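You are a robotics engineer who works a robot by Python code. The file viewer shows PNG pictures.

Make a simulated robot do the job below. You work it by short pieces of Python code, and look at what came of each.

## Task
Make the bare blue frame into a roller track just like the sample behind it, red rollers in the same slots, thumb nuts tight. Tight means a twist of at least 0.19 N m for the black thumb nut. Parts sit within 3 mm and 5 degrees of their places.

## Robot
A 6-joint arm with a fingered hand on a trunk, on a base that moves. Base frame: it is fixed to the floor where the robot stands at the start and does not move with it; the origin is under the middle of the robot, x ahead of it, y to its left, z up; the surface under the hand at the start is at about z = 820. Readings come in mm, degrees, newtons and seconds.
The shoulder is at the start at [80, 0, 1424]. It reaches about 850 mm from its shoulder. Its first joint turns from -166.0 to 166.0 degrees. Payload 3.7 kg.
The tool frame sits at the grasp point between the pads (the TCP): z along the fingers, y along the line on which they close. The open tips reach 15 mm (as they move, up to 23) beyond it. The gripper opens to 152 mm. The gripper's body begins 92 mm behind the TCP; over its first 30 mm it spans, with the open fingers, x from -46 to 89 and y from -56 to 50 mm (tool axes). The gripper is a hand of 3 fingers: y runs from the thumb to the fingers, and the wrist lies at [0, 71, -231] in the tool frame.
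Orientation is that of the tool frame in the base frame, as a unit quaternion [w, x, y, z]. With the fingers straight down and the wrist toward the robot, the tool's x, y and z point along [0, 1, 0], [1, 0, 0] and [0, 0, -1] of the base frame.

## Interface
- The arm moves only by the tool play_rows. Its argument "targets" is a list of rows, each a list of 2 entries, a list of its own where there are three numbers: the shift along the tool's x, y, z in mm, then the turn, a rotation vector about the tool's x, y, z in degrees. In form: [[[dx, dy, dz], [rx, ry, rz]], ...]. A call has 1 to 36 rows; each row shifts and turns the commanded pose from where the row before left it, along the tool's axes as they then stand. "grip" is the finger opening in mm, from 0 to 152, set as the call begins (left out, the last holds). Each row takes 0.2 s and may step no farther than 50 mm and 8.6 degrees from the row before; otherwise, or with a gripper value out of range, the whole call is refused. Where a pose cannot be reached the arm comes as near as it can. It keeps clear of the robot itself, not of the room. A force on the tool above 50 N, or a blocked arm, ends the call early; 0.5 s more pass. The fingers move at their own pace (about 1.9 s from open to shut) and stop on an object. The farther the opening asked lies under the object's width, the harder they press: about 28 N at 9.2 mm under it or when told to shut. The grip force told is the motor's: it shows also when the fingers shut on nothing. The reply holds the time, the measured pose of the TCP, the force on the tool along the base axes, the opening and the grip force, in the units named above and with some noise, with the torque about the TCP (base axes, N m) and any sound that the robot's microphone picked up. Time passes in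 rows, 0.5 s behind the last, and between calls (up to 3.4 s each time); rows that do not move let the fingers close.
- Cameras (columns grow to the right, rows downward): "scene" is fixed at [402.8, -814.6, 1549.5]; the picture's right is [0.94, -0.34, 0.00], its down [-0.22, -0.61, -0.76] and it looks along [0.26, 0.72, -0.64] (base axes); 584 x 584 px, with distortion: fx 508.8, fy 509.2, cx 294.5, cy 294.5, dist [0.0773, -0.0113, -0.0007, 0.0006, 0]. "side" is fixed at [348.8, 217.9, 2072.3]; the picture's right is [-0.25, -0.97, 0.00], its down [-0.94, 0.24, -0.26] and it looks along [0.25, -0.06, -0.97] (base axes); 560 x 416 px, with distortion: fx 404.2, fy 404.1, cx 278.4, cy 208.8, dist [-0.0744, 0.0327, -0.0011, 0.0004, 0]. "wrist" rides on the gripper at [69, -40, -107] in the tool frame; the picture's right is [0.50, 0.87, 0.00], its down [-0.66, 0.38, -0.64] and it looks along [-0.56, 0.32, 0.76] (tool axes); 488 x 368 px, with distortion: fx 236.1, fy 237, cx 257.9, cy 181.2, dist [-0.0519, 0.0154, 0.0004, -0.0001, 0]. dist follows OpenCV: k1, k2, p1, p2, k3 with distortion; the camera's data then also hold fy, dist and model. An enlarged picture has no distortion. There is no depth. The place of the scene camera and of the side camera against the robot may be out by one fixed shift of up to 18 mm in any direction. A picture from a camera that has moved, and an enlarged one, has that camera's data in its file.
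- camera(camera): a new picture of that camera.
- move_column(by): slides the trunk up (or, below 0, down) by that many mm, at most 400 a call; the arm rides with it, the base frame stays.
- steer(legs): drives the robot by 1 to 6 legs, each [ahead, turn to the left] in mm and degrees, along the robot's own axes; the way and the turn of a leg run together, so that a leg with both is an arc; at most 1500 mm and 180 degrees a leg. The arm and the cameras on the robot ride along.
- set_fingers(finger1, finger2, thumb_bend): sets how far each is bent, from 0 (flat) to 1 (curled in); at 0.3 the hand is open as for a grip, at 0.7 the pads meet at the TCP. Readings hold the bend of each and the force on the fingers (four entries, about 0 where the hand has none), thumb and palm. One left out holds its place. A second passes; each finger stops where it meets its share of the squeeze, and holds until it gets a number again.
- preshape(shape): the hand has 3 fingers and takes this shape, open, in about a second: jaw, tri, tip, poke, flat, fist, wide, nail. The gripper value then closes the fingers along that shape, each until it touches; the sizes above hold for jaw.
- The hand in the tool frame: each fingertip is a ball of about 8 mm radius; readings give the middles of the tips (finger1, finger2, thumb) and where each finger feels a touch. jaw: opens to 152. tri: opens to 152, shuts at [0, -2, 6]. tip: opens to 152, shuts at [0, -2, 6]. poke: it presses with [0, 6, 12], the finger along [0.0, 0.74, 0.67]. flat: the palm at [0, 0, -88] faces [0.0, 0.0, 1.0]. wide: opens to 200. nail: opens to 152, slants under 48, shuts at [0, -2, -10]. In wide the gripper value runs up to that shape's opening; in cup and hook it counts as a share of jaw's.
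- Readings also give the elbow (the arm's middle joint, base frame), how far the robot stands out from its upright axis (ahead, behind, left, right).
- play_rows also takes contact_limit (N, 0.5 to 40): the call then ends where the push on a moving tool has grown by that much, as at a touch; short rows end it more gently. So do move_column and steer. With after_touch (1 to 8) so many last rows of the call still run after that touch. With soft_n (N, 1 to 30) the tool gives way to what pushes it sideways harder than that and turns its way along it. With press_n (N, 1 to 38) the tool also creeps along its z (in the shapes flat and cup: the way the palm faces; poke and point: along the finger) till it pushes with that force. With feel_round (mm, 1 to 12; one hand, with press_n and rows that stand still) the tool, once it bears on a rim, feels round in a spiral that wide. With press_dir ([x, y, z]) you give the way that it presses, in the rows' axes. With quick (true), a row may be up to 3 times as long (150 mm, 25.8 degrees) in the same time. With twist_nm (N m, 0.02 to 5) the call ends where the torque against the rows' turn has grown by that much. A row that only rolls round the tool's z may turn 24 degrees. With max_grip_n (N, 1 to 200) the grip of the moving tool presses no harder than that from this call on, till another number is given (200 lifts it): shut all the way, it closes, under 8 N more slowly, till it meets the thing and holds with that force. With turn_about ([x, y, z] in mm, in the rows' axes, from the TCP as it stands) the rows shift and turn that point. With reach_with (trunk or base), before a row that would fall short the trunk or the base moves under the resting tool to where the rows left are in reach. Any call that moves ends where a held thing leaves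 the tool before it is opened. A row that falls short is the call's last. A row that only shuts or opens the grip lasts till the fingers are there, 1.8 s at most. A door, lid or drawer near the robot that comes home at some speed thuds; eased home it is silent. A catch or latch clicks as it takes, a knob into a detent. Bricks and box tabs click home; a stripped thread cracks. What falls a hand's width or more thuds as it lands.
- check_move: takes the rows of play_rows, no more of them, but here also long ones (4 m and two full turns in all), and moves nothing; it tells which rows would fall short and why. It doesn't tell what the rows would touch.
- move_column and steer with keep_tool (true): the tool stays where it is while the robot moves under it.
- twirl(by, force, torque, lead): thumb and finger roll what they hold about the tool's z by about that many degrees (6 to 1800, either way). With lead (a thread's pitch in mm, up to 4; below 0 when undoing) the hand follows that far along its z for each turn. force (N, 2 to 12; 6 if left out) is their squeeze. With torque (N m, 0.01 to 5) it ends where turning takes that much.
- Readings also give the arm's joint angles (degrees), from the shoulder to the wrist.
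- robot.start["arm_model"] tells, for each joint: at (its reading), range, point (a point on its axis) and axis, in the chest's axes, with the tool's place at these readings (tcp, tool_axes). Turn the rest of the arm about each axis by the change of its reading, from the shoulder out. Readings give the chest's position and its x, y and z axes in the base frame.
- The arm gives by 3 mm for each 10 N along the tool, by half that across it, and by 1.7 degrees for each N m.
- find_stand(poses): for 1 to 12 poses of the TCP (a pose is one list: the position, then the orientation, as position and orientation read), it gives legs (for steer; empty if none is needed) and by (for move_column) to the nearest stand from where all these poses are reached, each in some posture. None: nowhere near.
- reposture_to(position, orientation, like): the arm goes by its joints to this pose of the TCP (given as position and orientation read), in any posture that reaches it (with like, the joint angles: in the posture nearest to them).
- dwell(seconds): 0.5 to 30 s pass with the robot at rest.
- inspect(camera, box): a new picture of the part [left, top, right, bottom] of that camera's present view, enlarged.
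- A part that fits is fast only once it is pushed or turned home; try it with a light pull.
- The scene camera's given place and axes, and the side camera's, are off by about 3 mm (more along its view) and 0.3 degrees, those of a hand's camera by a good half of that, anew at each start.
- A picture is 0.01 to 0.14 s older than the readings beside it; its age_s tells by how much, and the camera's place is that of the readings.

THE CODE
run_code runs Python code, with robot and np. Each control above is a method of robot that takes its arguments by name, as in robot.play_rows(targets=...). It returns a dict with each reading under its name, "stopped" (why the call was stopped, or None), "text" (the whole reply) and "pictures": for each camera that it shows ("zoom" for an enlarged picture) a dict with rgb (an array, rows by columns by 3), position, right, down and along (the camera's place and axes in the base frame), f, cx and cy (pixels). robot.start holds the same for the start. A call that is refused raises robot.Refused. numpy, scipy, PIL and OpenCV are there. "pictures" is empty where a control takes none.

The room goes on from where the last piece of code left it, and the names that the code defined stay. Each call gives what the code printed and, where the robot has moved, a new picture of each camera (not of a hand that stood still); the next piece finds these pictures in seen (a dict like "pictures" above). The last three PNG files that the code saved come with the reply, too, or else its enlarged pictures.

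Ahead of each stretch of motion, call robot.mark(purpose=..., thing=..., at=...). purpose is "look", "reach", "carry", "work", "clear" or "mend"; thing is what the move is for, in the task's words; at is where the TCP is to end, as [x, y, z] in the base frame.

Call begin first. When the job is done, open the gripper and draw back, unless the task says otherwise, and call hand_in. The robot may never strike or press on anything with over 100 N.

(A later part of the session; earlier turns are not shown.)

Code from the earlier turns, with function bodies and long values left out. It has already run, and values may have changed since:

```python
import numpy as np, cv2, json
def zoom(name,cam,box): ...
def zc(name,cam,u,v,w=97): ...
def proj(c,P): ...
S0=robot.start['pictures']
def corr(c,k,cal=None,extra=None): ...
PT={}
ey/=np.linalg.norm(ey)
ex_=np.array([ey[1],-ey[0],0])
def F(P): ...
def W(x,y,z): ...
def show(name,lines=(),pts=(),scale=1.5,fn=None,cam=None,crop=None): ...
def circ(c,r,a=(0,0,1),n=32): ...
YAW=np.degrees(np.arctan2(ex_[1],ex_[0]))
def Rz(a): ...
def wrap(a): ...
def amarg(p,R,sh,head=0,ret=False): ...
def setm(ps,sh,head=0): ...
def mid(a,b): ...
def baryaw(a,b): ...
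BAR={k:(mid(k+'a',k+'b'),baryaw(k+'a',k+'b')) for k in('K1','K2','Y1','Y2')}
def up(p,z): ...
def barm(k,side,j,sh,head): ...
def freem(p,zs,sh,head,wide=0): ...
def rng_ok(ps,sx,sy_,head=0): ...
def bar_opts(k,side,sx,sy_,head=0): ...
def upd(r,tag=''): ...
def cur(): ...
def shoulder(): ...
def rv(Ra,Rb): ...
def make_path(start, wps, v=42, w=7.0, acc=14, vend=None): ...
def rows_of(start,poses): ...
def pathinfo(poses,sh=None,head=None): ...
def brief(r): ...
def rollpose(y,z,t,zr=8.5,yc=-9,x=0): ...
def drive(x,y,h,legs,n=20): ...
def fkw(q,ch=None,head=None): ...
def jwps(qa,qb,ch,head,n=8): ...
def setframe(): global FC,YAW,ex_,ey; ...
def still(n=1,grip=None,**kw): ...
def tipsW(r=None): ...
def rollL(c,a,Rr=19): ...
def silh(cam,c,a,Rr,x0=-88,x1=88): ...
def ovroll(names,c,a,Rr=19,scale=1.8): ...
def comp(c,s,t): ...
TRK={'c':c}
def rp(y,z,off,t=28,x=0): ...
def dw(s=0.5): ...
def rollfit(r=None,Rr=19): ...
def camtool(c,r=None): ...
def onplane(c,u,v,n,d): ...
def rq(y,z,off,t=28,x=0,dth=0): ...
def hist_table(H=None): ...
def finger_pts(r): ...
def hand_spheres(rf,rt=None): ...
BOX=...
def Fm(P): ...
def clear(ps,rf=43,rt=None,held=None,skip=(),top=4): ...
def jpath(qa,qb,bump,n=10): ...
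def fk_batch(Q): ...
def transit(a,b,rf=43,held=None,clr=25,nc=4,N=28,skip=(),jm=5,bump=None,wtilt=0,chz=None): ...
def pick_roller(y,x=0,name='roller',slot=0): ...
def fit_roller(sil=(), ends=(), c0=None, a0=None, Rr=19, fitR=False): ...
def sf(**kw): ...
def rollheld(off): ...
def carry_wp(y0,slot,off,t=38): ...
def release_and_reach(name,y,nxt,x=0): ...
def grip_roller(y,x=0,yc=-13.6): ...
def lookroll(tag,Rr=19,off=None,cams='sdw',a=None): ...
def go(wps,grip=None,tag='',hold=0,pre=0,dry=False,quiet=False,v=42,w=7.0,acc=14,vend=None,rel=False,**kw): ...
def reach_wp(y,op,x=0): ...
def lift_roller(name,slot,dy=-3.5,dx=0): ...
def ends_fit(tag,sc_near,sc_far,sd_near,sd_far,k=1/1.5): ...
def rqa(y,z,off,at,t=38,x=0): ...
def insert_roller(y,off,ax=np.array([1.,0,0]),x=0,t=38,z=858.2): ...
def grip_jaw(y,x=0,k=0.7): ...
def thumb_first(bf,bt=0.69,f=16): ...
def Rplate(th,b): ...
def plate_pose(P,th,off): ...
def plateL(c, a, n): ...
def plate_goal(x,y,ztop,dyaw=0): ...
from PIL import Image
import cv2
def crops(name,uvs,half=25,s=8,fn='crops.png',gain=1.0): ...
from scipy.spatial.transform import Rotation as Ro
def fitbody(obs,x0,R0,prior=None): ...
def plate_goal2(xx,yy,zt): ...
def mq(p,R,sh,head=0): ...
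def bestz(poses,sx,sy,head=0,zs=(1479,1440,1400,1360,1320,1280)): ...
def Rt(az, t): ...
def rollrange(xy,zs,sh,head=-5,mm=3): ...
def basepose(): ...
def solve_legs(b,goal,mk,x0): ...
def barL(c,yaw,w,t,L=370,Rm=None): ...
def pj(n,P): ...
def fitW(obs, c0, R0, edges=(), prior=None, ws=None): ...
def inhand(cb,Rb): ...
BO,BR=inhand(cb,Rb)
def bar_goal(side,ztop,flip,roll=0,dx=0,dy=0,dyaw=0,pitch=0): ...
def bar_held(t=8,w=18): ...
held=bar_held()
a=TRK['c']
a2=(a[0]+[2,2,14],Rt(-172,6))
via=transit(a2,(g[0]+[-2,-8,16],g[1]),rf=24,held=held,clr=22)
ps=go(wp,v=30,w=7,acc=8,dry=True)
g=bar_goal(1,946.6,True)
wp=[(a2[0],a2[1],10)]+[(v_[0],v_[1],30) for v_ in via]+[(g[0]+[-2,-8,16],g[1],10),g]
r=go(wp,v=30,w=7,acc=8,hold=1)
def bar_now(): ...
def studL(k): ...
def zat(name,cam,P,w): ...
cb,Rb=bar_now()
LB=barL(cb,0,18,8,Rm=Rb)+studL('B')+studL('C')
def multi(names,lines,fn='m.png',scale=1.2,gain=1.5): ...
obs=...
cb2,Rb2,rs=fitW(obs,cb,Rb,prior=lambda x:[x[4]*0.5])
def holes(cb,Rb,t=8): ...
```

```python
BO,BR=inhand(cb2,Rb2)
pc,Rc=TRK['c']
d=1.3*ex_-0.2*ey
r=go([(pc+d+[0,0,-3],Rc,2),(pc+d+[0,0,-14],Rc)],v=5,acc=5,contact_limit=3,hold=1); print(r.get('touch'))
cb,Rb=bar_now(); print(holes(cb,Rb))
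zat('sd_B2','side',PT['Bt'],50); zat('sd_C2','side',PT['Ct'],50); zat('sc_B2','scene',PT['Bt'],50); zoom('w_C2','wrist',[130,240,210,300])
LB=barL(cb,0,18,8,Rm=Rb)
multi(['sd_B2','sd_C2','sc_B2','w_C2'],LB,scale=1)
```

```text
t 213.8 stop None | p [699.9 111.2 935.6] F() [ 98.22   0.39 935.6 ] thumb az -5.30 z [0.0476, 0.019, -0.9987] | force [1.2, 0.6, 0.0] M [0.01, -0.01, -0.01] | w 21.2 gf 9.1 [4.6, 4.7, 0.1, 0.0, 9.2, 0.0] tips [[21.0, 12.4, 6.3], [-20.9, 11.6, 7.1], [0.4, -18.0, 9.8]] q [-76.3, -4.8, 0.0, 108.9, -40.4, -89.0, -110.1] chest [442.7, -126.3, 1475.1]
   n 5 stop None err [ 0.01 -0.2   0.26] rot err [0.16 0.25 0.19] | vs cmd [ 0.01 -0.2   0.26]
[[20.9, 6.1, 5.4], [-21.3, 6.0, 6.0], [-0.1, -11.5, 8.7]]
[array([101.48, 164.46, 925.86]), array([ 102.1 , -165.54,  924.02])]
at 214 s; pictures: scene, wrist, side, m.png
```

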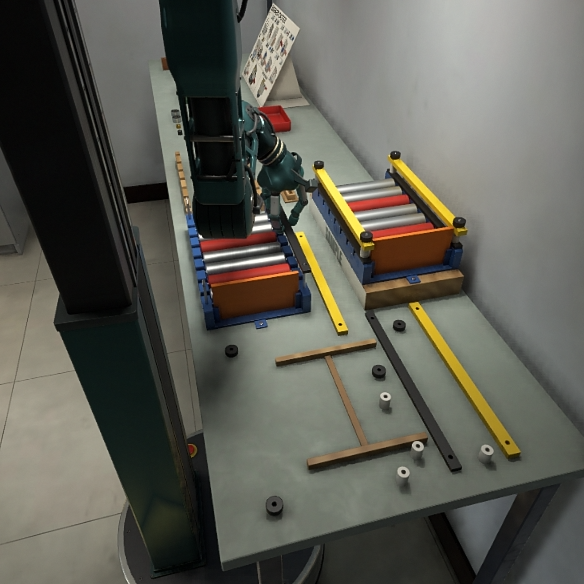

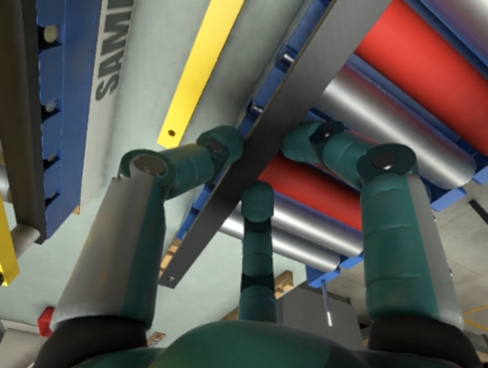

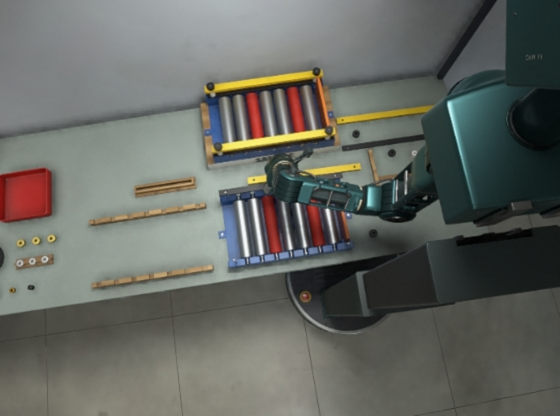

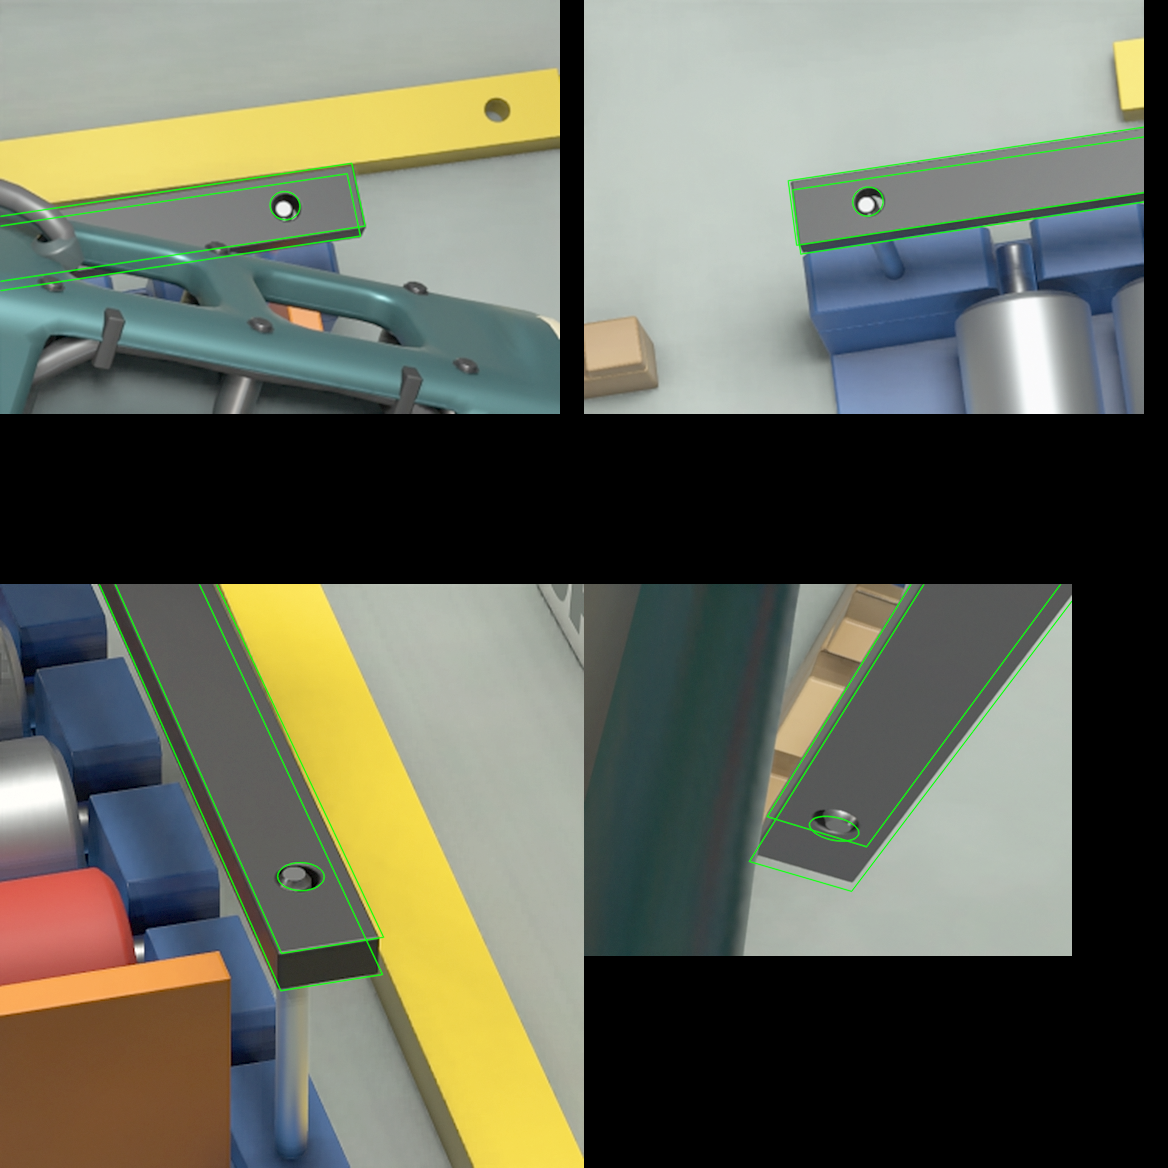

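```python
pc,Rc=TRK['c']
d=-0.7*ex_+0.3*ey
r=go([(pc+d+[0,0,-15],Rc,5),(pc+d+[0,0,-52.5],Rc)],v=10,acc=8,contact_limit=4); print(r.get('touch'))
cb,Rb=bar_now(); print(holes(cb,Rb))
zat('sd_C3','side',PT['Ct'],50); zat('sc_B3','scene',np.array(PT['Bt'])-[0,0,40],60); zoom('w_C3','wrist',[130,240,210,300]); zoom('w_C4','wrist',[150,90,370,256])
LB=barL(W(101,0,879.3),YAW,18,8)
multi(['sd_C3','w_C4','sc_B3','w_C3'],LB,scale=1)
```

```text
t 216.3 stop None | p [698.1 112.  882.8] F() [ 96.36   1.02 882.8 ] thumb az -5.30 z [0.0489, 0.0176, -0.9986] | force [2.6, -0.9, 1.0] M [-0.03, -0.01, 0.03] | w 21.2 gf 9.7 [5.2, 4.0, 0.0, 0.0, 10.2, 0.0] tips [[21.0, 12.4, 6.3], [-19.8, 11.9, 7.1], [0.4, -18.0, 9.8]] q [-76.8, -4.9, 0.0, 97.5, -41.3, -80.7, -102.2] chest [442.6, -127.3, 1475.6]
   n 6 stop None err [-1.12  0.23 -0.04] rot err [0.07 0.17 0.19] | vs cmd [-1.12  0.23 -0.04]
[[19.6, 8.6, 8.5], [-19.7, 5.1, 6.7], [-0.1, -12.3, 8.8]]
[array([ 99.64, 165.08, 872.85]), array([ 100.24, -164.92,  871.45])]
at 216 s; pictures: scene, wrist, side, m.png
```

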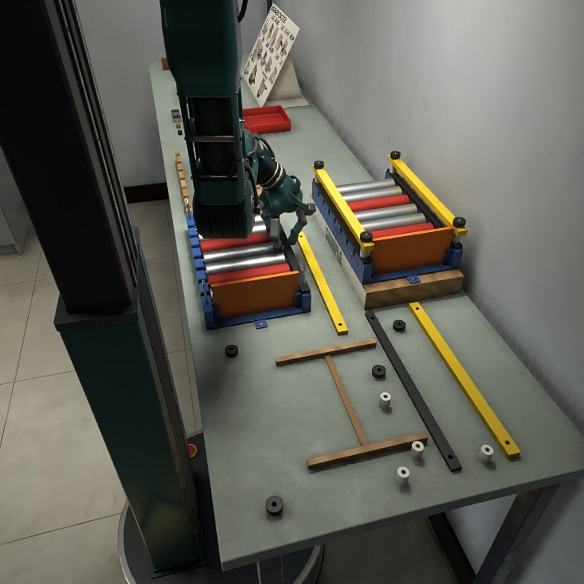

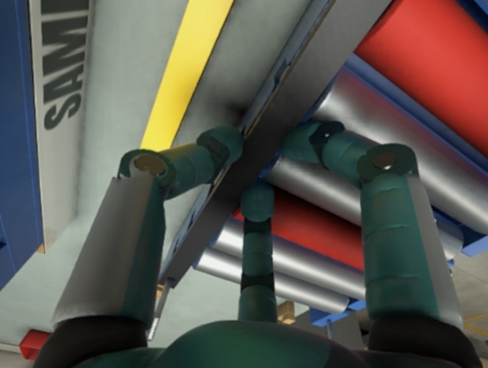

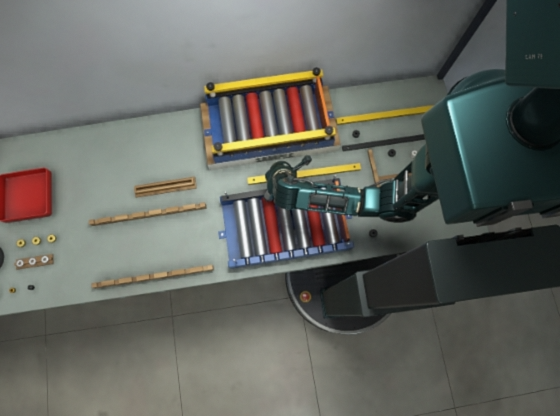

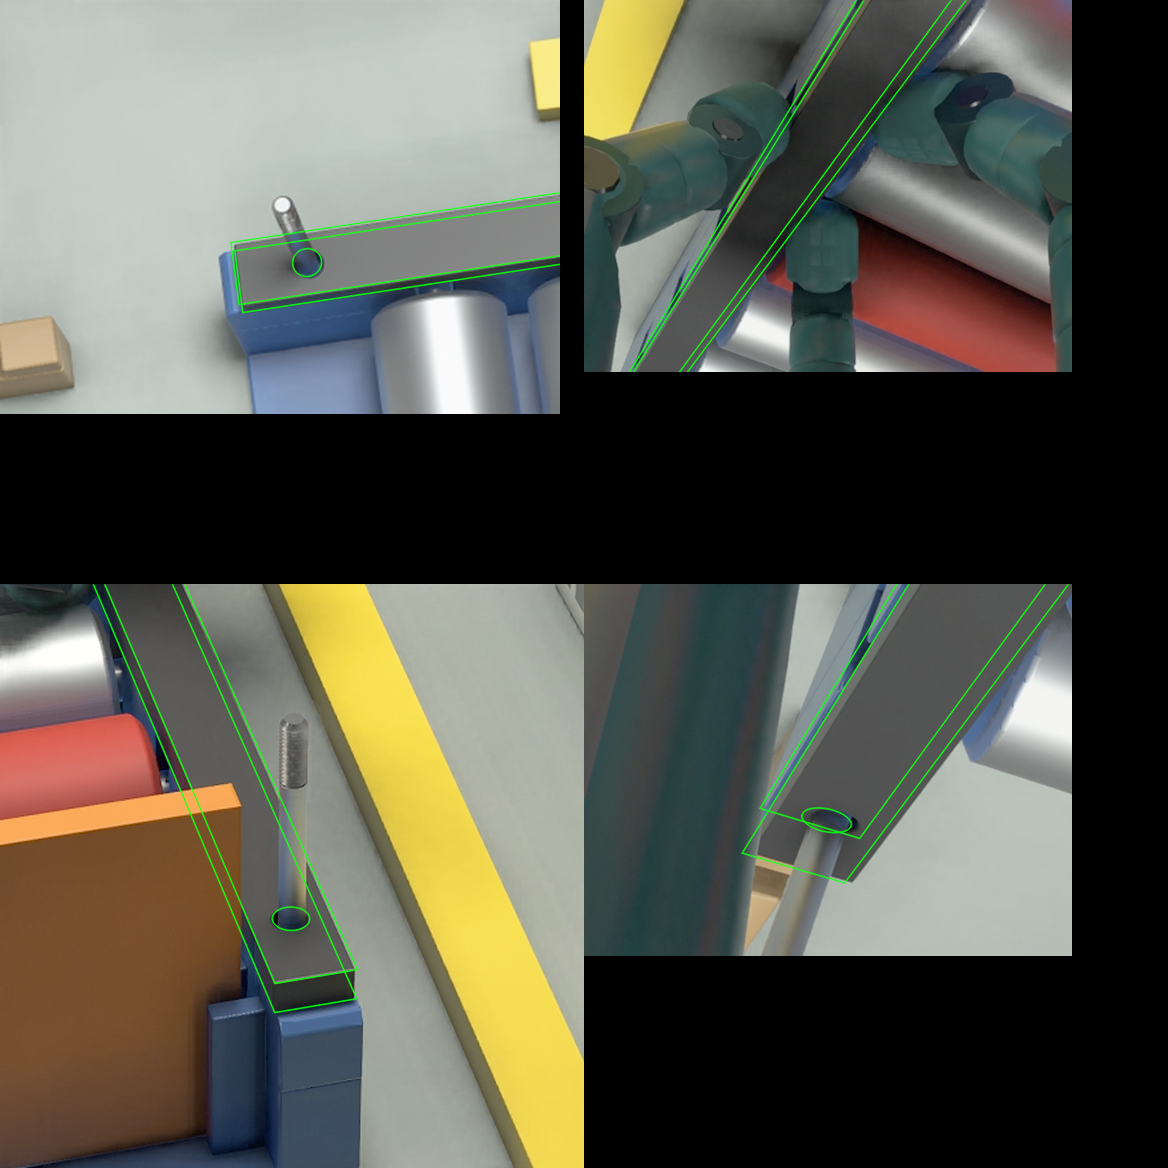

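```python
BOX['barF']=([92,-185,860],[110,185,879.5])
c,yw=BAR['K2']
Rg=Rt(yw,-3); pg=c+6*Rg[:,1]; pg[2]=836
tp=lambda p,R,r: [p+R@np.array(q) for q in [(r*.866,r/2,6),(-r*.866,r/2,6),(0,-r,6)]]
print(np.round(tp(pg,Rg,29),1),mq(pg,Rg,*shoulder()))
pc,Rc=TRK['c']
a=(pc+[0,0,40],Rc); b=(pg+[0,0,45],Rg)
via=transit(a,b,rf=29,clr=22,skip=('K2','barF','Y2','N2'))
for v_ in via: print(np.round(v_[0],1),round(np.degrees(np.arctan2(-v_[1][1,1],-v_[1][0,1]))),np.round(v_[1][:,2],2),np.round(mq(v_[0],v_[1],*shoulder())[1]))
wp=[(a[0],a[1],20)]+[(v_[0],v_[1],30) for v_ in via]+[(b[0],b[1],15),(pg+[0,0,12],Rg)]
ps=make_path(TRK['c'],wp,v=50,w=13,acc=12); print(len(ps)); print(clear(ps[2:-2],rf=29,top=8))
```

```text
[[ 766.1 -335.   829.2]
 [ 770.8 -285.   829.2]
 [ 811.7 -314.   831.5]] (np.float64(18.52057590592335), array([ 35.59,  -7.67,   0.  ,  89.91,  32.61, -50.71, 128.46]))
[716.5  74.4 948. ] -29 [ 0.17  0.2  -0.97] [-73. -13.   0. 117. -44. -92. -88.]
[737.5  41.7 977. ] -51 [ 0.35  0.3  -0.89] [-69. -18.   0. 125. -46. -97. -67.]
[ 761.     8.8 1004.1] -73 [ 0.55  0.3  -0.78] [ -65.  -21.    0.  130.  -47. -102.  -46.]
[ 783.5  -26.6 1025.1] -94 [ 0.72  0.2  -0.66] [ -60.  -22.    0.  132.  -45. -107.  -25.]
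[ 801.9  -63.7 1036.6] -115 [ 0.83  0.03 -0.56] [ -54.  -21.    0.  132.  -41. -110.   -3.]
[ 814.5 -101.4 1036.8] -141 [ 0.84 -0.19 -0.51] [ -46.  -19.    0.  131.  -33. -110.   18.]
[ 820.3 -138.1 1026. ] -177 [ 0.76 -0.41 -0.51] [ -38.  -17.    0.  128.  -25. -108.   39.]
[ 819.5 -171.7 1006.7] 140 [ 0.6  -0.56 -0.57] [ -28.  -15.    0.  126.  -15. -105.   58.]
[ 813.9 -200.9  982.9] 104 [ 0.39 -0.63 -0.67] [-17. -13.   0. 122.  -5. -99.  75.]
[ 806.  -226.6  958.8] 76 [ 0.21 -0.59 -0.78] [ -5. -12.   0. 119.   4. -91.  90.]
[ 798.1 -250.3  936. ] 53 [ 0.07 -0.48 -0.88] [  7. -12.   0. 116.  12. -82. 103.]
[ 791.3 -273.9  914.2] 30 [ 0.   -0.3  -0.95] [ 19. -11.   0. 111.  20. -72. 116.]
33
[('sampleTop', (20.9, 11, 34)), ('sample', (21.9, 19, 27)), ('N2', (29.1, 28, 23)), ('S1', (31.8, 28, 11)), ('K2', (33.4, 28, 23)), ('barF', (34.3, 0, 11)), ('rollers', (36.5, 0, 11)), ('table', (41.1, 28, 23))]
at 216 s; pictures: none, as the robot has not moved
```

```python
def jpath(a,b,N=24):
    qa=mq(a[0],a[1],*shoulder())[1]; qb=mq(b[0],b[1],*shoulder())[1]
    return qa,qb
def spin(a,b,turn,rf,held=None,clr=30,skip=(),N=16,mm=4,x0=None,zmax=None):
    # Cartesian via points: yaw runs through 'turn' degrees; position and lean bumps are optimised
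    from scipy.optimize import minimize
    sh,hd=shoulder()
    Rrel=Ro.from_matrix(b[1]@(Rz(turn)@a[1]).T).as_rotvec()
    def poses(x):
        out=[]
        for s in np.linspace(0,1,N+1):
            b1=np.sin(np.pi*s); b2=np.sin(2*np.pi*s)
            p=a[0]+(b[0]-a[0])*s+x[0:3]*b1*10+x[3:6]*b2*10
            lean=np.radians(np.r_[x[6:8]*b1+x[8:10]*b2,0]*3)
            ss=s+0.03*x[10]*b1
            out.append((p,Ro.from_rotvec(lean).as_matrix()@Ro.from_rotvec(Rrel*s).as_matrix()@Rz(turn*ss)@a[1]))
        return out
    def cost(x):
        ps=poses(x); m=[mq(p,R,sh,hd) for p,R in ps]
        c_=0
        for i,(mg,q) in enumerate(m[1:-1]): c_+=3*max(0,mm-mg)**2
        qs=np.array([q if q is not None else np.zeros(7) for _,q in m]); dq=np.diff(qs,axis=0)
        c_+=0.02*np.sum(dq**2)*N/16
        P=np.array([p for p,_ in ps]); c_+=0.15*np.sum(np.linalg.norm(np.diff(P,axis=0),axis=1))
        c_+=0.3*np.sum(x[6:10]**2)
        for nm,(d,_,_) in clear(ps[1:-1],rf=rf,held=held,skip=skip,top=6): c_+=0.5*max(0,clr-d)**2
        return c_
    s=minimize(cost,np.zeros(11) if x0 is None else x0,method='Powell',options=dict(maxiter=6,xtol=0.1,ftol=1e-3))
    return poses(s.x)[1:-1],s.x,s.fun
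import time; t0=time.time()
via,xs,f=spin(a,b,-360,29,skip=('K2',),x0=np.array([0,0,3,0,0,0,0,-8,0,0,0.]))
print(time.time()-t0,xs,f)
def showvia(via):
    for v_ in via:
        m,q=mq(v_[0],v_[1],*shoulder()); print(np.round(v_[0]),round(np.degrees(np.arctan2(-v_[1][1,1],-v_[1][0,1]))),np.round(v_[1][:,2],2),round(m,1),np.round(q))
showvia(via)
```

```text
6.813589096069336 [  4.1  -14.67   2.88  -1.98   1.4    2.55  -0.8  -11.3    3.49   2.92  -0.21] 567.4632416326451
[705.  62. 936.] -28 [ 0.11  0.06 -0.99] 16.9 [-74. -10.   0. 113. -45. -98. -92.]
[711.  13. 947.] -50 [ 0.17  0.09 -0.98] 8.3 [ -68.  -14.    0.  119.  -45. -107.  -79.]
[719. -36. 955.] -72 [ 0.22  0.1  -0.97] 2.9 [ -57.  -18.    0.  124.  -43. -112.  -68.]
[729. -84. 958.] -93 [ 0.28  0.09 -0.96] 0.8 [ -42.  -20.    0.  127.  -38. -114.  -59.]
[ 741. -129.  957.] -115 [ 0.34  0.07 -0.94] 0.3 [ -25.  -20.    0.  127.  -33. -114.  -52.]
[ 754. -173.  952.] -137 [ 0.4   0.03 -0.91] 0.9 [  -9.  -18.    0.  126.  -25. -114.  -44.]
[ 768. -212.  943.] -159 [ 0.46 -0.02 -0.89] 1.7 [   6.  -15.    0.  122.  -16. -113.  -34.]
[ 782. -246.  931.] 177 [ 0.51 -0.07 -0.86] 3.4 [  18.  -12.    0.  116.   -5. -112.  -23.]
[ 794. -275.  918.] 151 [ 0.55 -0.11 -0.83] 6.3 [  28.  -10.    0.  110.    7. -109.  -11.]
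[ 803. -298.  905.] 126 [ 0.57 -0.15 -0.81] 9.9 [  36.   -7.    0.  103.   19. -105.    2.]
[ 809. -314.  894.] 104 [ 0.56 -0.17 -0.81] 14.0 [  42.   -5.    0.   97.   32. -101.   15.]
[ 810. -323.  886.] 84 [ 0.52 -0.17 -0.84] 18.5 [ 46.  -4.   0.  92.  43. -96.  30.]
[ 808. -326.  881.] 65 [ 0.45 -0.15 -0.88] 18.5 [ 48.  -5.   0.  91.  51. -89.  48.]
[ 802. -324.  879.] 43 [ 0.35 -0.11 -0.93] 18.5 [ 47.  -6.   0.  93.  54. -79.  70.]
[ 793. -319.  879.] 19 [ 0.21 -0.06 -0.97] 18.6 [ 43.  -8.   0.  97.  48. -67.  98.]
at 216 s; pictures: none, as the robot has not moved
```

```python
print(clear([a]+via+[b],rf=29,top=6))
for wt in (0,0.05,0.5):
    via2=transit(a,b,rf=29,clr=36,skip=('K2','barF','Y2','N2','rollers','wallF','table','S1'),wtilt=wt)
    wp=[(a[0],a[1],20)]+[(v_[0],v_[1],30) for v_ in via2]+[(b[0],b[1],15),(pg+[0,0,12],Rg)]
    ps=make_path(TRK['c'],wp,v=50,w=13,acc=12); print(wt,len(ps),clear(ps[2:-3],rf=29,top=6)); showvia(via2)
```

```text
[('studB', (14.8, 4, 9)), ('sampleTop', (24.3, 5, 19)), ('K2', (24.4, 14, 23)), ('sample', (25.0, 5, 23)), ('N2', (27.2, 15, 23)), ('S1', (27.9, 13, 18))]
0 33 [('sampleTop', (33.9, 17, 31)), ('barF', (34.0, 0, 11)), ('rollers', (36.0, 0, 11)), ('wallF', (41.9, 0, 11)), ('N2', (44.1, 27, 23)), ('K2', (49.2, 27, 23))]
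[713.  82. 947.] -30 [ 0.15  0.22 -0.96] 18.9 [-72. -12.   0. 117. -42. -92. -87.]
[724.  60. 972.] -52 [ 0.3   0.36 -0.88] 17.0 [-70. -17.   0. 124. -42. -98. -64.]
[739.  38. 996.] -72 [ 0.49  0.4  -0.77] 12.8 [ -68.  -21.    0.  130.  -40. -102.  -41.]
[ 757.   12. 1019.] -93 [ 0.67  0.34 -0.66] 9.0 [ -65.  -23.    0.  133.  -36. -106.  -17.]
[ 777.  -19. 1039.] -117 [ 0.8   0.18 -0.57] 6.2 [ -60.  -23.    0.  136.  -31. -109.    5.]
[ 795.  -54. 1055.] -150 [ 0.86 -0.04 -0.52] 4.9 [ -53.  -21.    0.  138.  -24. -110.   26.]
[ 808.  -91. 1062.] 166 [ 0.81 -0.26 -0.52] 5.6 [ -43.  -19.    0.  139.  -17. -109.   46.]
[ 817. -128. 1060.] 125 [ 0.69 -0.44 -0.58] 7.5 [ -32.  -16.    0.  139.   -9. -107.   63.]
[ 819. -166. 1046.] 95 [ 0.52 -0.54 -0.67] 8.5 [ -20.  -15.    0.  137.   -0. -101.   79.]
[ 814. -202. 1020.] 72 [ 0.33 -0.54 -0.77] 8.2 [ -8. -14.   0. 133.   7. -93.  94.]
[ 803. -235.  984.] 51 [ 0.17 -0.45 -0.87] 7.8 [  5. -15.   0. 127.  14. -83. 106.]
[ 792. -264.  942.] 29 [ 0.07 -0.3  -0.95] 9.7 [ 18. -14.   0. 119.  21. -73. 118.]
0.05 33 [('sampleTop', (33.9, 17, 31)), ('barF', (34.0, 0, 11)), ('rollers', (36.0, 0, 11)), ('wallF', (41.9, 0, 11)), ('N2', (44.1, 27, 23)), ('K2', (49.2, 27, 23))]
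[713.  82. 947.] -30 [ 0.15  0.22 -0.96] 18.9 [-72. -12.   0. 117. -42. -92. -87.]
[724.  60. 972.] -52 [ 0.3   0.36 -0.88] 17.0 [-70. -17.   0. 124. -42. -98. -64.]
[739.  38. 996.] -72 [ 0.49  0.4  -0.77] 12.8 [ -68.  -21.    0.  130.  -40. -102.  -41.]
[ 758.   12. 1019.] -93 [ 0.67  0.34 -0.66] 8.9 [ -65.  -23.    0.  133.  -36. -106.  -17.]
[ 777.  -19. 1039.] -117 [ 0.8   0.18 -0.57] 6.2 [ -60.  -23.    0.  136.  -31. -109.    5.]
[ 795.  -54. 1055.] -150 [ 0.86 -0.04 -0.52] 4.9 [ -53.  -21.    0.  138.  -24. -110.   26.]
[ 808.  -91. 1062.] 166 [ 0.81 -0.26 -0.52] 5.6 [ -43.  -19.    0.  139.  -17. -109.   46.]
[ 817. -128. 1060.] 125 [ 0.69 -0.44 -0.58] 7.5 [ -32.  -16.    0.  139.   -9. -107.   63.]
[ 819. -166. 1046.] 95 [ 0.52 -0.54 -0.67] 8.5 [ -20.  -15.    0.  137.   -0. -101.   79.]
[ 814. -202. 1020.] 72 [ 0.33 -0.54 -0.77] 8.2 [ -8. -14.   0. 133.   7. -93.  94.]
[ 803. -235.  984.] 51 [ 0.17 -0.45 -0.87] 7.8 [  5. -15.   0. 127.  14. -83. 106.]
[ 792. -264.  942.] 29 [ 0.07 -0.3  -0.95] 9.7 [ 18. -14.   0. 119.  21. -73. 118.]
0.5 33 [('sampleTop', (33.9, 17, 31)), ('barF', (34.0, 0, 11)), ('rollers', (36.0, 0, 11)), ('wallF', (41.9, 0, 11)), ('N2', (44.1, 27, 23)), ('K2', (49.2, 27, 23))]
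[713.  82. 947.] -30 [ 0.15  0.22 -0.96] 18.9 [-72. -12.   0. 117. -42. -92. -87.]
[724.  60. 972.] -52 [ 0.3   0.36 -0.88] 17.0 [-70. -17.   0. 124. -42. -98. -64.]
[739.  38. 996.] -72 [ 0.49  0.4  -0.77] 12.8 [ -68.  -21.    0.  130.  -40. -102.  -41.]
[ 758.   12. 1019.] -93 [ 0.67  0.34 -0.66] 9.0 [ -65.  -23.    0.  133.  -36. -106.  -17.]
[ 777.  -19. 1039.] -117 [ 0.8   0.18 -0.57] 6.2 [ -60.  -23.    0.  136.  -31. -109.    5.]
[ 795.  -54. 1055.] -150 [ 0.86 -0.04 -0.52] 4.9 [ -53.  -21.    0.  138.  -24. -110.   26.]
[ 808.  -91. 1062.] 166 [ 0.81 -0.26 -0.52] 5.6 [ -43.  -19.    0.  139.  -17. -109.   46.]
[ 817. -128. 1060.] 125 [ 0.69 -0.44 -0.58] 7.5 [ -32.  -16.    0.  139.   -9. -107.   63.]
[ 819. -166. 1046.] 95 [ 0.52 -0.54 -0.67] 8.5 [ -20.  -15.    0.  137.   -0. -101.   79.]
[ 814. -202. 1020.] 72 [ 0.33 -0.54 -0.77] 8.2 [ -8. -14.   0. 133.   7. -93.  94.]
[ 803. -235.  984.] 51 [ 0.17 -0.45 -0.87] 7.8 [  5. -15.   0. 127.  14. -83. 106.]
[ 792. -264.  942.] 29 [ 0.07 -0.3  -0.95] 9.7 [ 18. -14.   0. 119.  21. -73. 118.]
at 216 s; pictures: none, as the robot has not moved
```

```python
via2=transit(a,b,rf=29,clr=36,skip=('K2','barF','Y2','N2','rollers','wallF','table','S1'))
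wp=[(a[0],a[1],20)]+[(v_[0],v_[1],30) for v_ in via2]+[(b[0],b[1],15),(pg+[0,0,12],Rg)]
ps=go(wp,v=50,w=13,acc=12,dry=True)
robot.mark(purpose='reach',thing='second black bar',at=[round(float(v),1) for v in pg])
r=go(wp,grip=42,pre=1,v=50,w=13,acc=12,hold=1,quick=True)
p,R=cur(); print('bar in tool',R.T@(c-p),[np.round(q,1) for q in tipsW()])
LL=barL(*BAR['K2'],18,8)
zoom('w_k2a','wrist',[150,90,370,256]); zoom('w_k2b','wrist',[110,220,230,310]); zat('sc_k2a','scene',c,80);zat('sc_B4','scene',np.array(PT['Bt'])-[0,0,40],90)
multi(['w_k2a','w_k2b','sc_k2a','sc_B4'],LL+LB,scale=1)
```

```text
n=33 margin 5.1 at row 14 q=[ -53.  -21.    0.  138.  -24. -110.   26.] maxstep 12
every row is in reach
fingertips at the last pose, as now bent (base frame): [[769.0, -332.0, 842.0], [773.0, -291.0, 841.0], [801.0, -313.0, 840.0]]
t 224.3 stop None | p [ 781.1 -313.1  848.5] F() [ 217.83 -414.72  848.5 ] thumb az -5.35 z [0.0507, -0.0052, -0.9987] | force [0.6, 0.2, -0.1] M [0.0, -0.02, -0.03] | w 41.2 gf 0.1 [0.0, 0.0, 0.1, 0.0, 0.0, 0.0] tips [[26.2, 15.8, 6.0], [-25.8, 15.7, 5.7], [-0.2, -29.6, 5.8]] q [36.2, -8.0, 0.0, 92.8, 31.8, -53.1, 129.6] chest [441.4, -126.7, 1475.2]
   n 35 stop None err [-1.46 -1.78  0.5 ] rot err [-0.02  0.08 -0.09] | vs cmd [-1.46 -1.78  0.5 ]
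bar in tool [-1.93 -6.32 18.82] [array([ 763.2, -337.7,  841.7]), array([ 768.2, -286. ,  842. ]), array([ 810.8, -315.7,  844.2])]
at 224 s; pictures: scene, wrist, side, m.png
```

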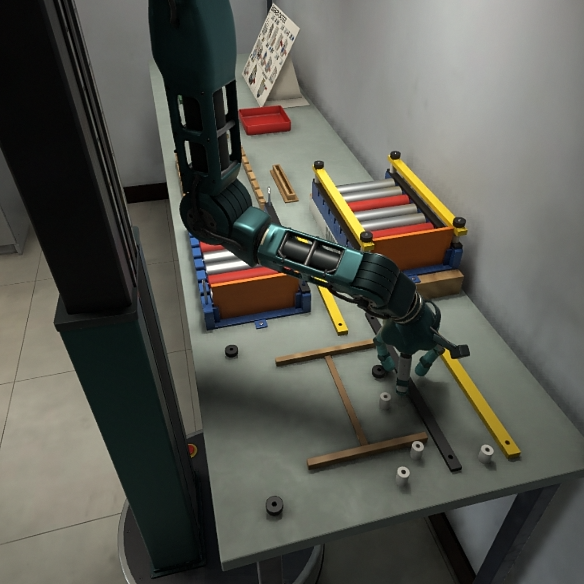

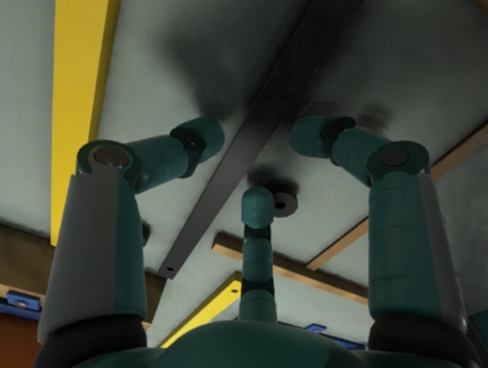

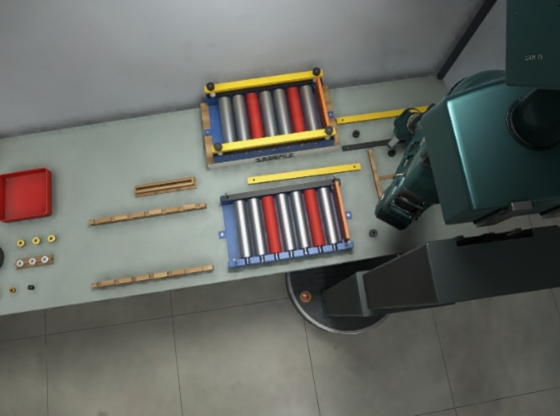

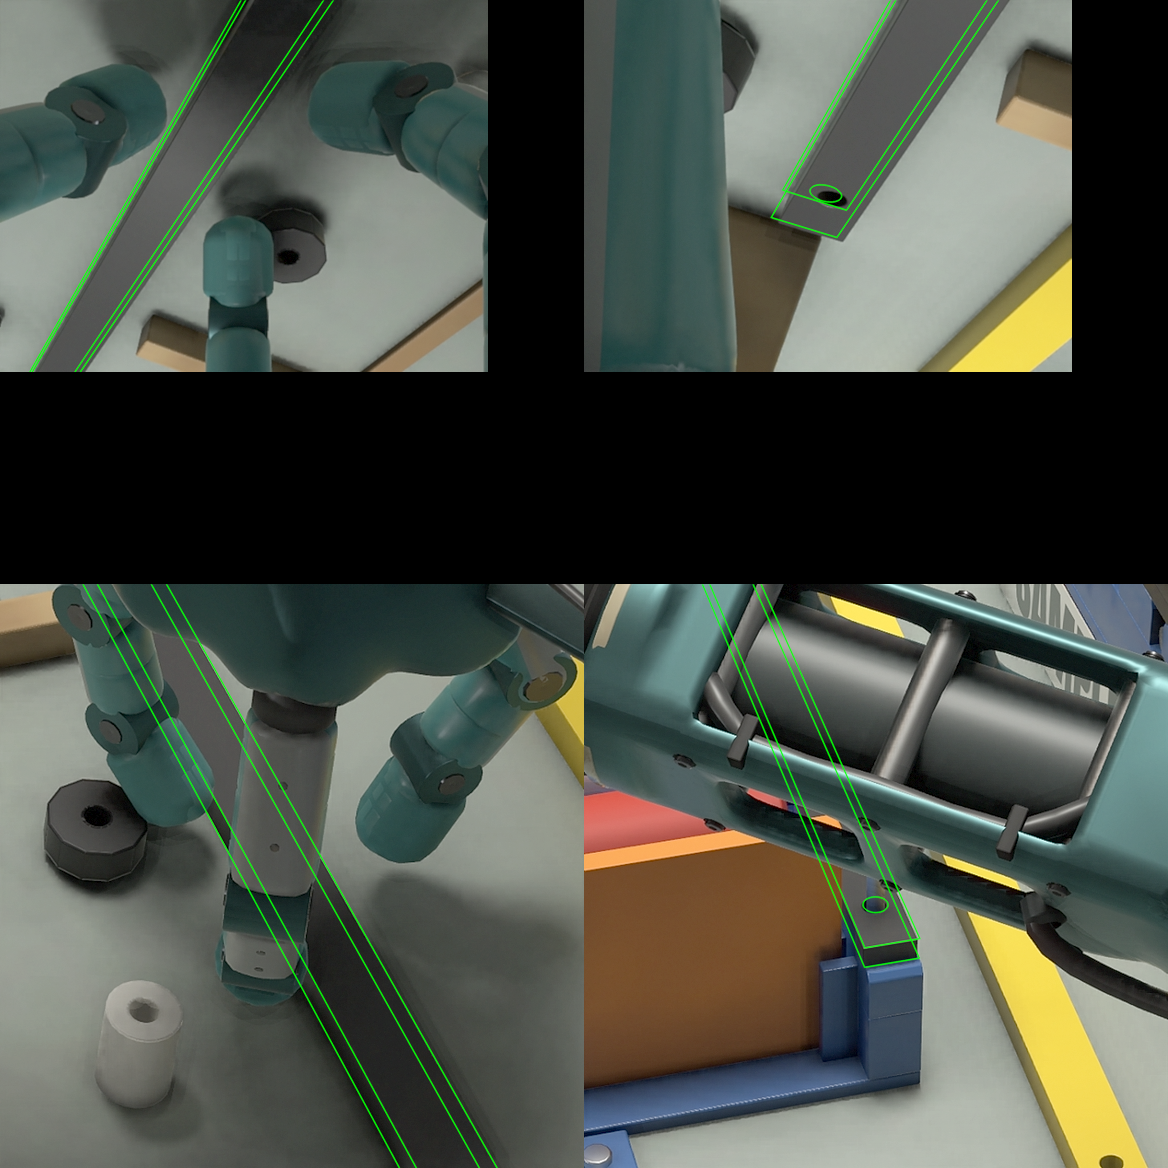

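```python
pc,Rc=TRK['c']
d=1.6*ex_-0.5*ey
r=go([(pc+d+[0,0,-5],Rc,2),(pc+d+[0,0,-14.5],Rc)],grip=34,v=4,acc=4,contact_limit=3,hold=1); print(r.get('touch'))
p,R=cur(); print('bar in tool',R.T@(c-p),[np.round(q,1) for q in tipsW()])
zoom('w_k2c','wrist',[150,90,370,256]); zat('sc_k2c','scene',c,60)
multi(['w_k2c','sc_k2c'],LL+[np.array(circ(PT['N2'],13))],scale=1.2)
```

```text
t 225.7 stop stopped in row 4: the force on the tool changed by as much as was asked; the commanded pose now lies on the row's line, as far along as the tool got | p [ 785.  -313.7  842.6] F() [ 221.77 -414.96  842.6 ] thumb az -5.11 z [0.0493, -0.0036, -0.9988] | force [-0.4, -0.3, 0.2] M [-0.01, 0.0, 0.01] | w 33.2 gf 0.0 [0.0, 0.1, 0.0, 0.0, 0.0, 0.1] tips [[23.6, 14.3, 7.1], [-23.0, 14.1, 7.4], [0.4, -24.5, 5.7]] q [35.5, -7.4, 0.0, 90.8, 32.0, -51.7, 129.4] chest [444.5, -126.8, 1474.8]
   n 6 stop stopped in row 4: the force on the tool changed by as much as was asked; the commanded pose now lies on the row's line, as far along as the tool got err [ 0.9  -1.74  9.1 ] rot err [0.06 0.16 0.16] | vs cmd [ 0.9  -1.74  9.1 ]
None
bar in tool [-2.13 -2.72 12.73] [array([ 769. , -336. ,  834.8]), array([ 773.4, -289.6,  834.5]), array([ 809.6, -316.3,  838.1])]
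at 226 s; pictures: scene, wrist, side, m.png
```

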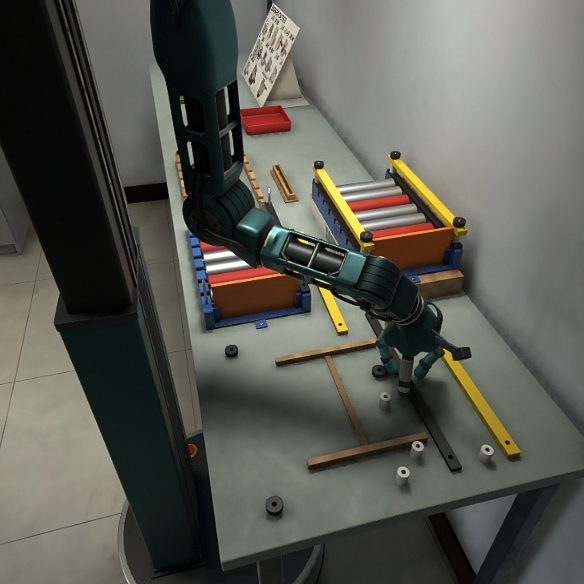

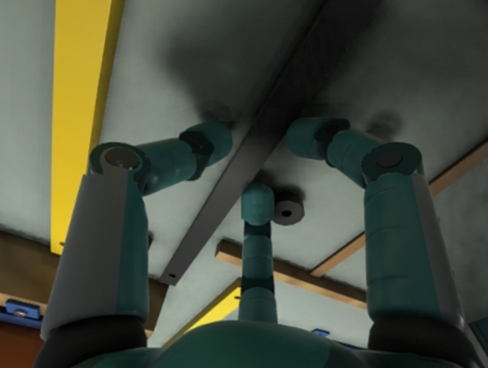

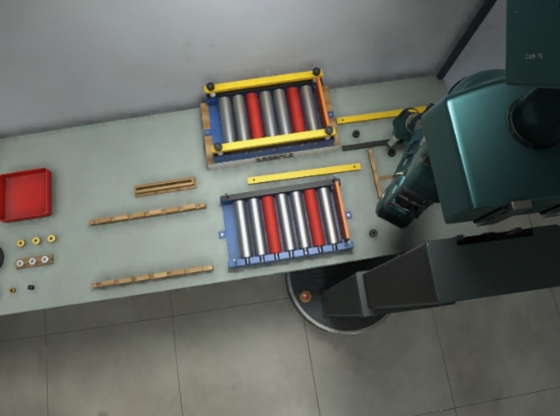

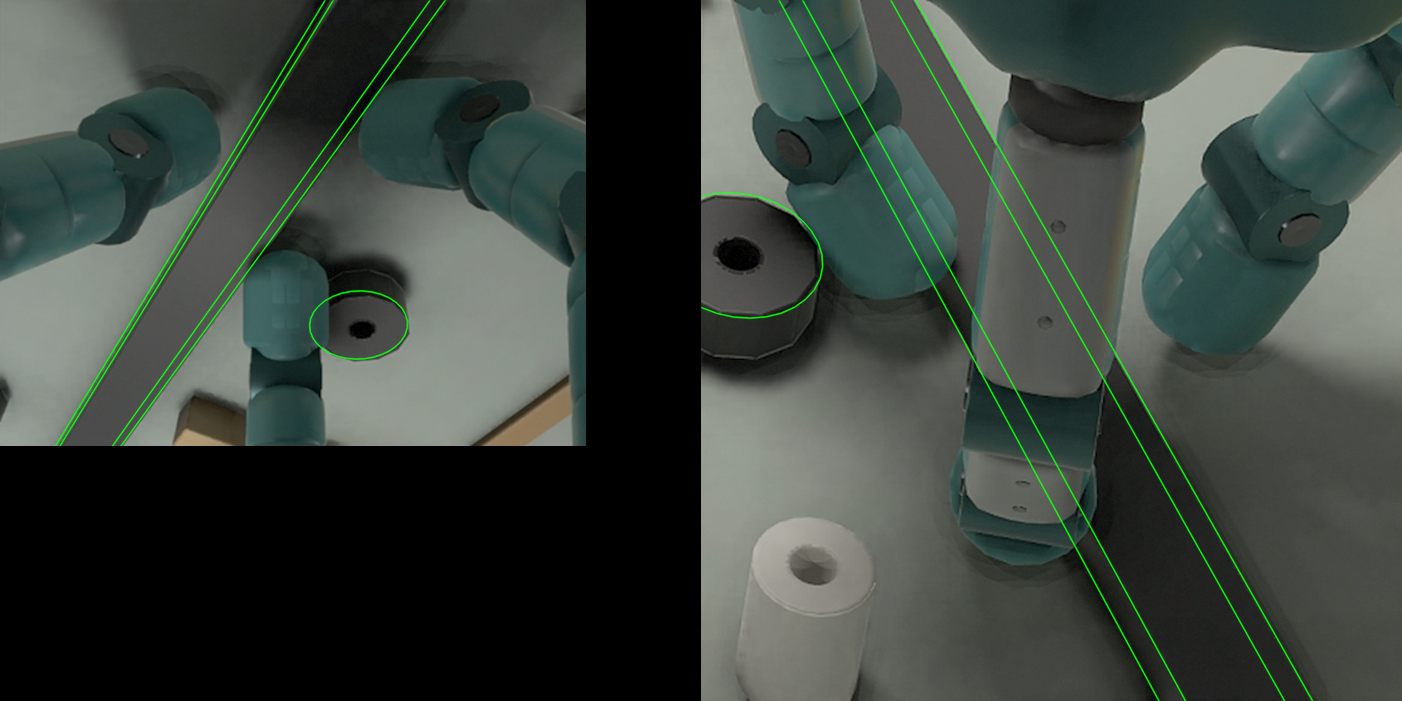

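```python
print(TRK['c'][0],cur()[0])
pc,Rc=TRK['c']
d=-1.3*ex_
r=go([(pc+d+[0,0,-1.5],Rc,1),(pc+d+[0,0,-7],Rc)],v=1.8,acc=2,contact_limit=6,hold=1); print(r.get('touch'))
p,R=cur(); print('bar in tool',R.T@(c-p),[np.round(q,1) for q in tipsW()])
zoom('w_k2d','wrist',[150,90,370,256]); zat('sc_k2d','scene',c,60)
multi(['w_k2d','sc_k2d'],LL+[np.array(circ(PT['N2'],13))],scale=1.2)
```

```text
[ 785.  -313.7  842.6] [ 785.  -313.7  842.6]
t 227.4 stop None | p [ 782.8 -313.   837.1] F() [ 219.51 -414.47  837.1 ] thumb az -5.19 z [0.0507, -0.0051, -0.9987] | force [1.0, 0.8, 4.0] M [0.03, 0.04, -0.01] | w 33.9 gf 0.0 [1.5, 2.6, 0.0, 0.1, 0.0, 0.1] tips [[22.1, 12.0, 6.0], [-20.9, 12.1, 5.4], [0.4, -24.5, 5.7]] q [35.7, -7.4, 0.0, 89.6, 32.7, -50.7, 128.3] chest [442.5, -127.3, 1475.8]
   n 6 stop None err [-0.91  0.58  1.5 ] rot err [-0.08 -0.08 -0.09] | vs cmd [-0.91  0.58  1.5 ]
[[18.5, 15.6, 15.0], [-17.3, 15.7, 15.5], None]
bar in tool [-1.65 -5.23  7.35] [array([ 769.2, -334. ,  830.5]), array([ 772.9, -291.1,  831.1]), array([ 807.4, -315.6,  832.7])]
at 227 s; pictures: scene, wrist, side, m.png
```

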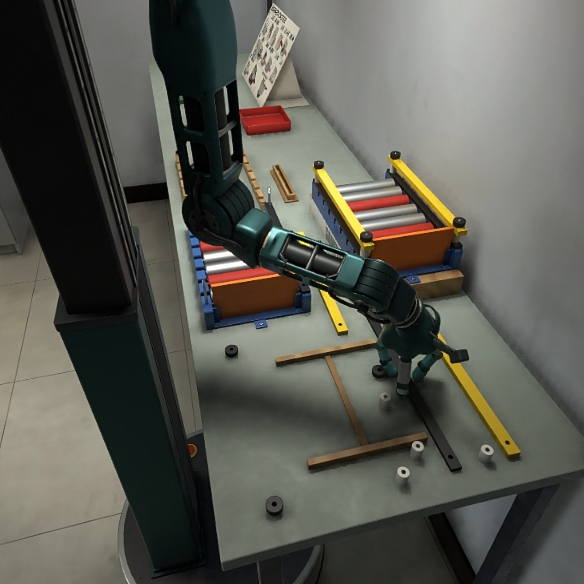

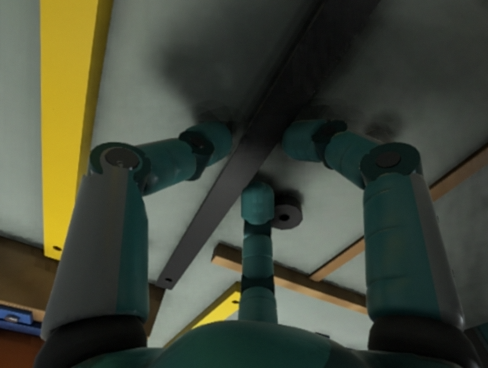

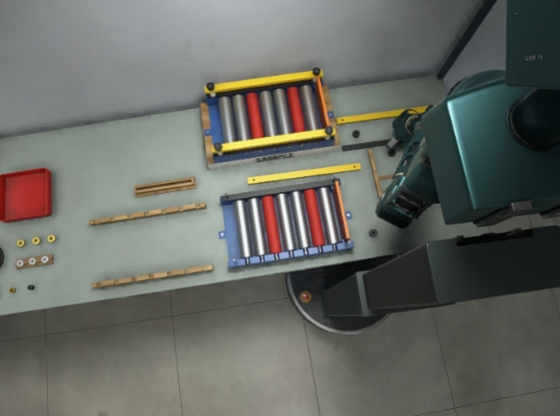

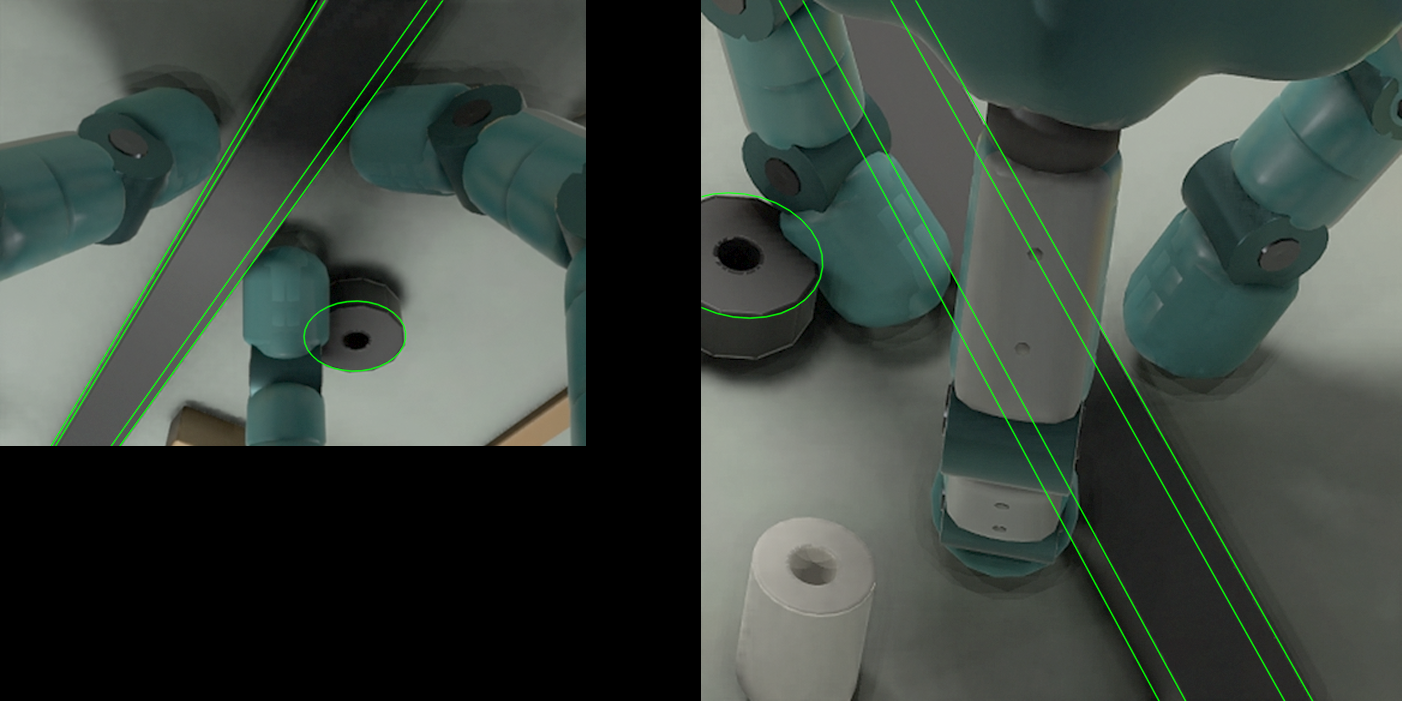

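```python
r=sf(finger1=0.62,finger2=0.62,thumb_bend=0.72); print(r.get('touch'))
p,R=cur(); print('bar in tool',R.T@(c-p),[np.round(q,1) for q in tipsW()])
zoom('w_k2e','wrist',[150,90,370,256]); zat('sc_k2e','scene',c,60)
multi(['w_k2e','sc_k2e'],LL+[np.array(circ(PT['N2'],13))],scale=1.2)
```

```text
t 228.7 stop None | p [ 784.5 -312.9  837.6] F() [ 221.2  -414.21  837.6 ] thumb az -5.19 z [0.0605, -0.007, -0.9981] | force [2.2, -0.3, 6.7] M [-0.01, -0.11, 0.01] | w 22.0 gf 7.8 [2.1, 2.5, 0.0, 0.0, 10.5, 0.0] tips [[20.3, 12.0, 6.3], [-20.9, 12.1, 5.4], [-0.1, -17.8, 10.2]] q [35.7, -7.5, 0.0, 89.9, 32.9, -50.5, 128.3] chest [442.3, -127.1, 1475.7]
   touch [[21.5, 7.1, 9.8], [-21.1, 6.6, 10.2], [0.2, -14.5, 14.1]] bend [0.61, 0.62, 0.69]
[[21.5, 7.1, 9.8], [-21.1, 6.6, 10.2], [0.2, -14.5, 14.1]]
bar in tool [-1.4  -3.44  7.8 ] [array([ 771.1, -332.1,  830.6]), array([ 774.7, -291. ,  831.4]), array([ 802.8, -314.5,  828.5])]
at 229 s; pictures: scene, wrist, side, m.png
```

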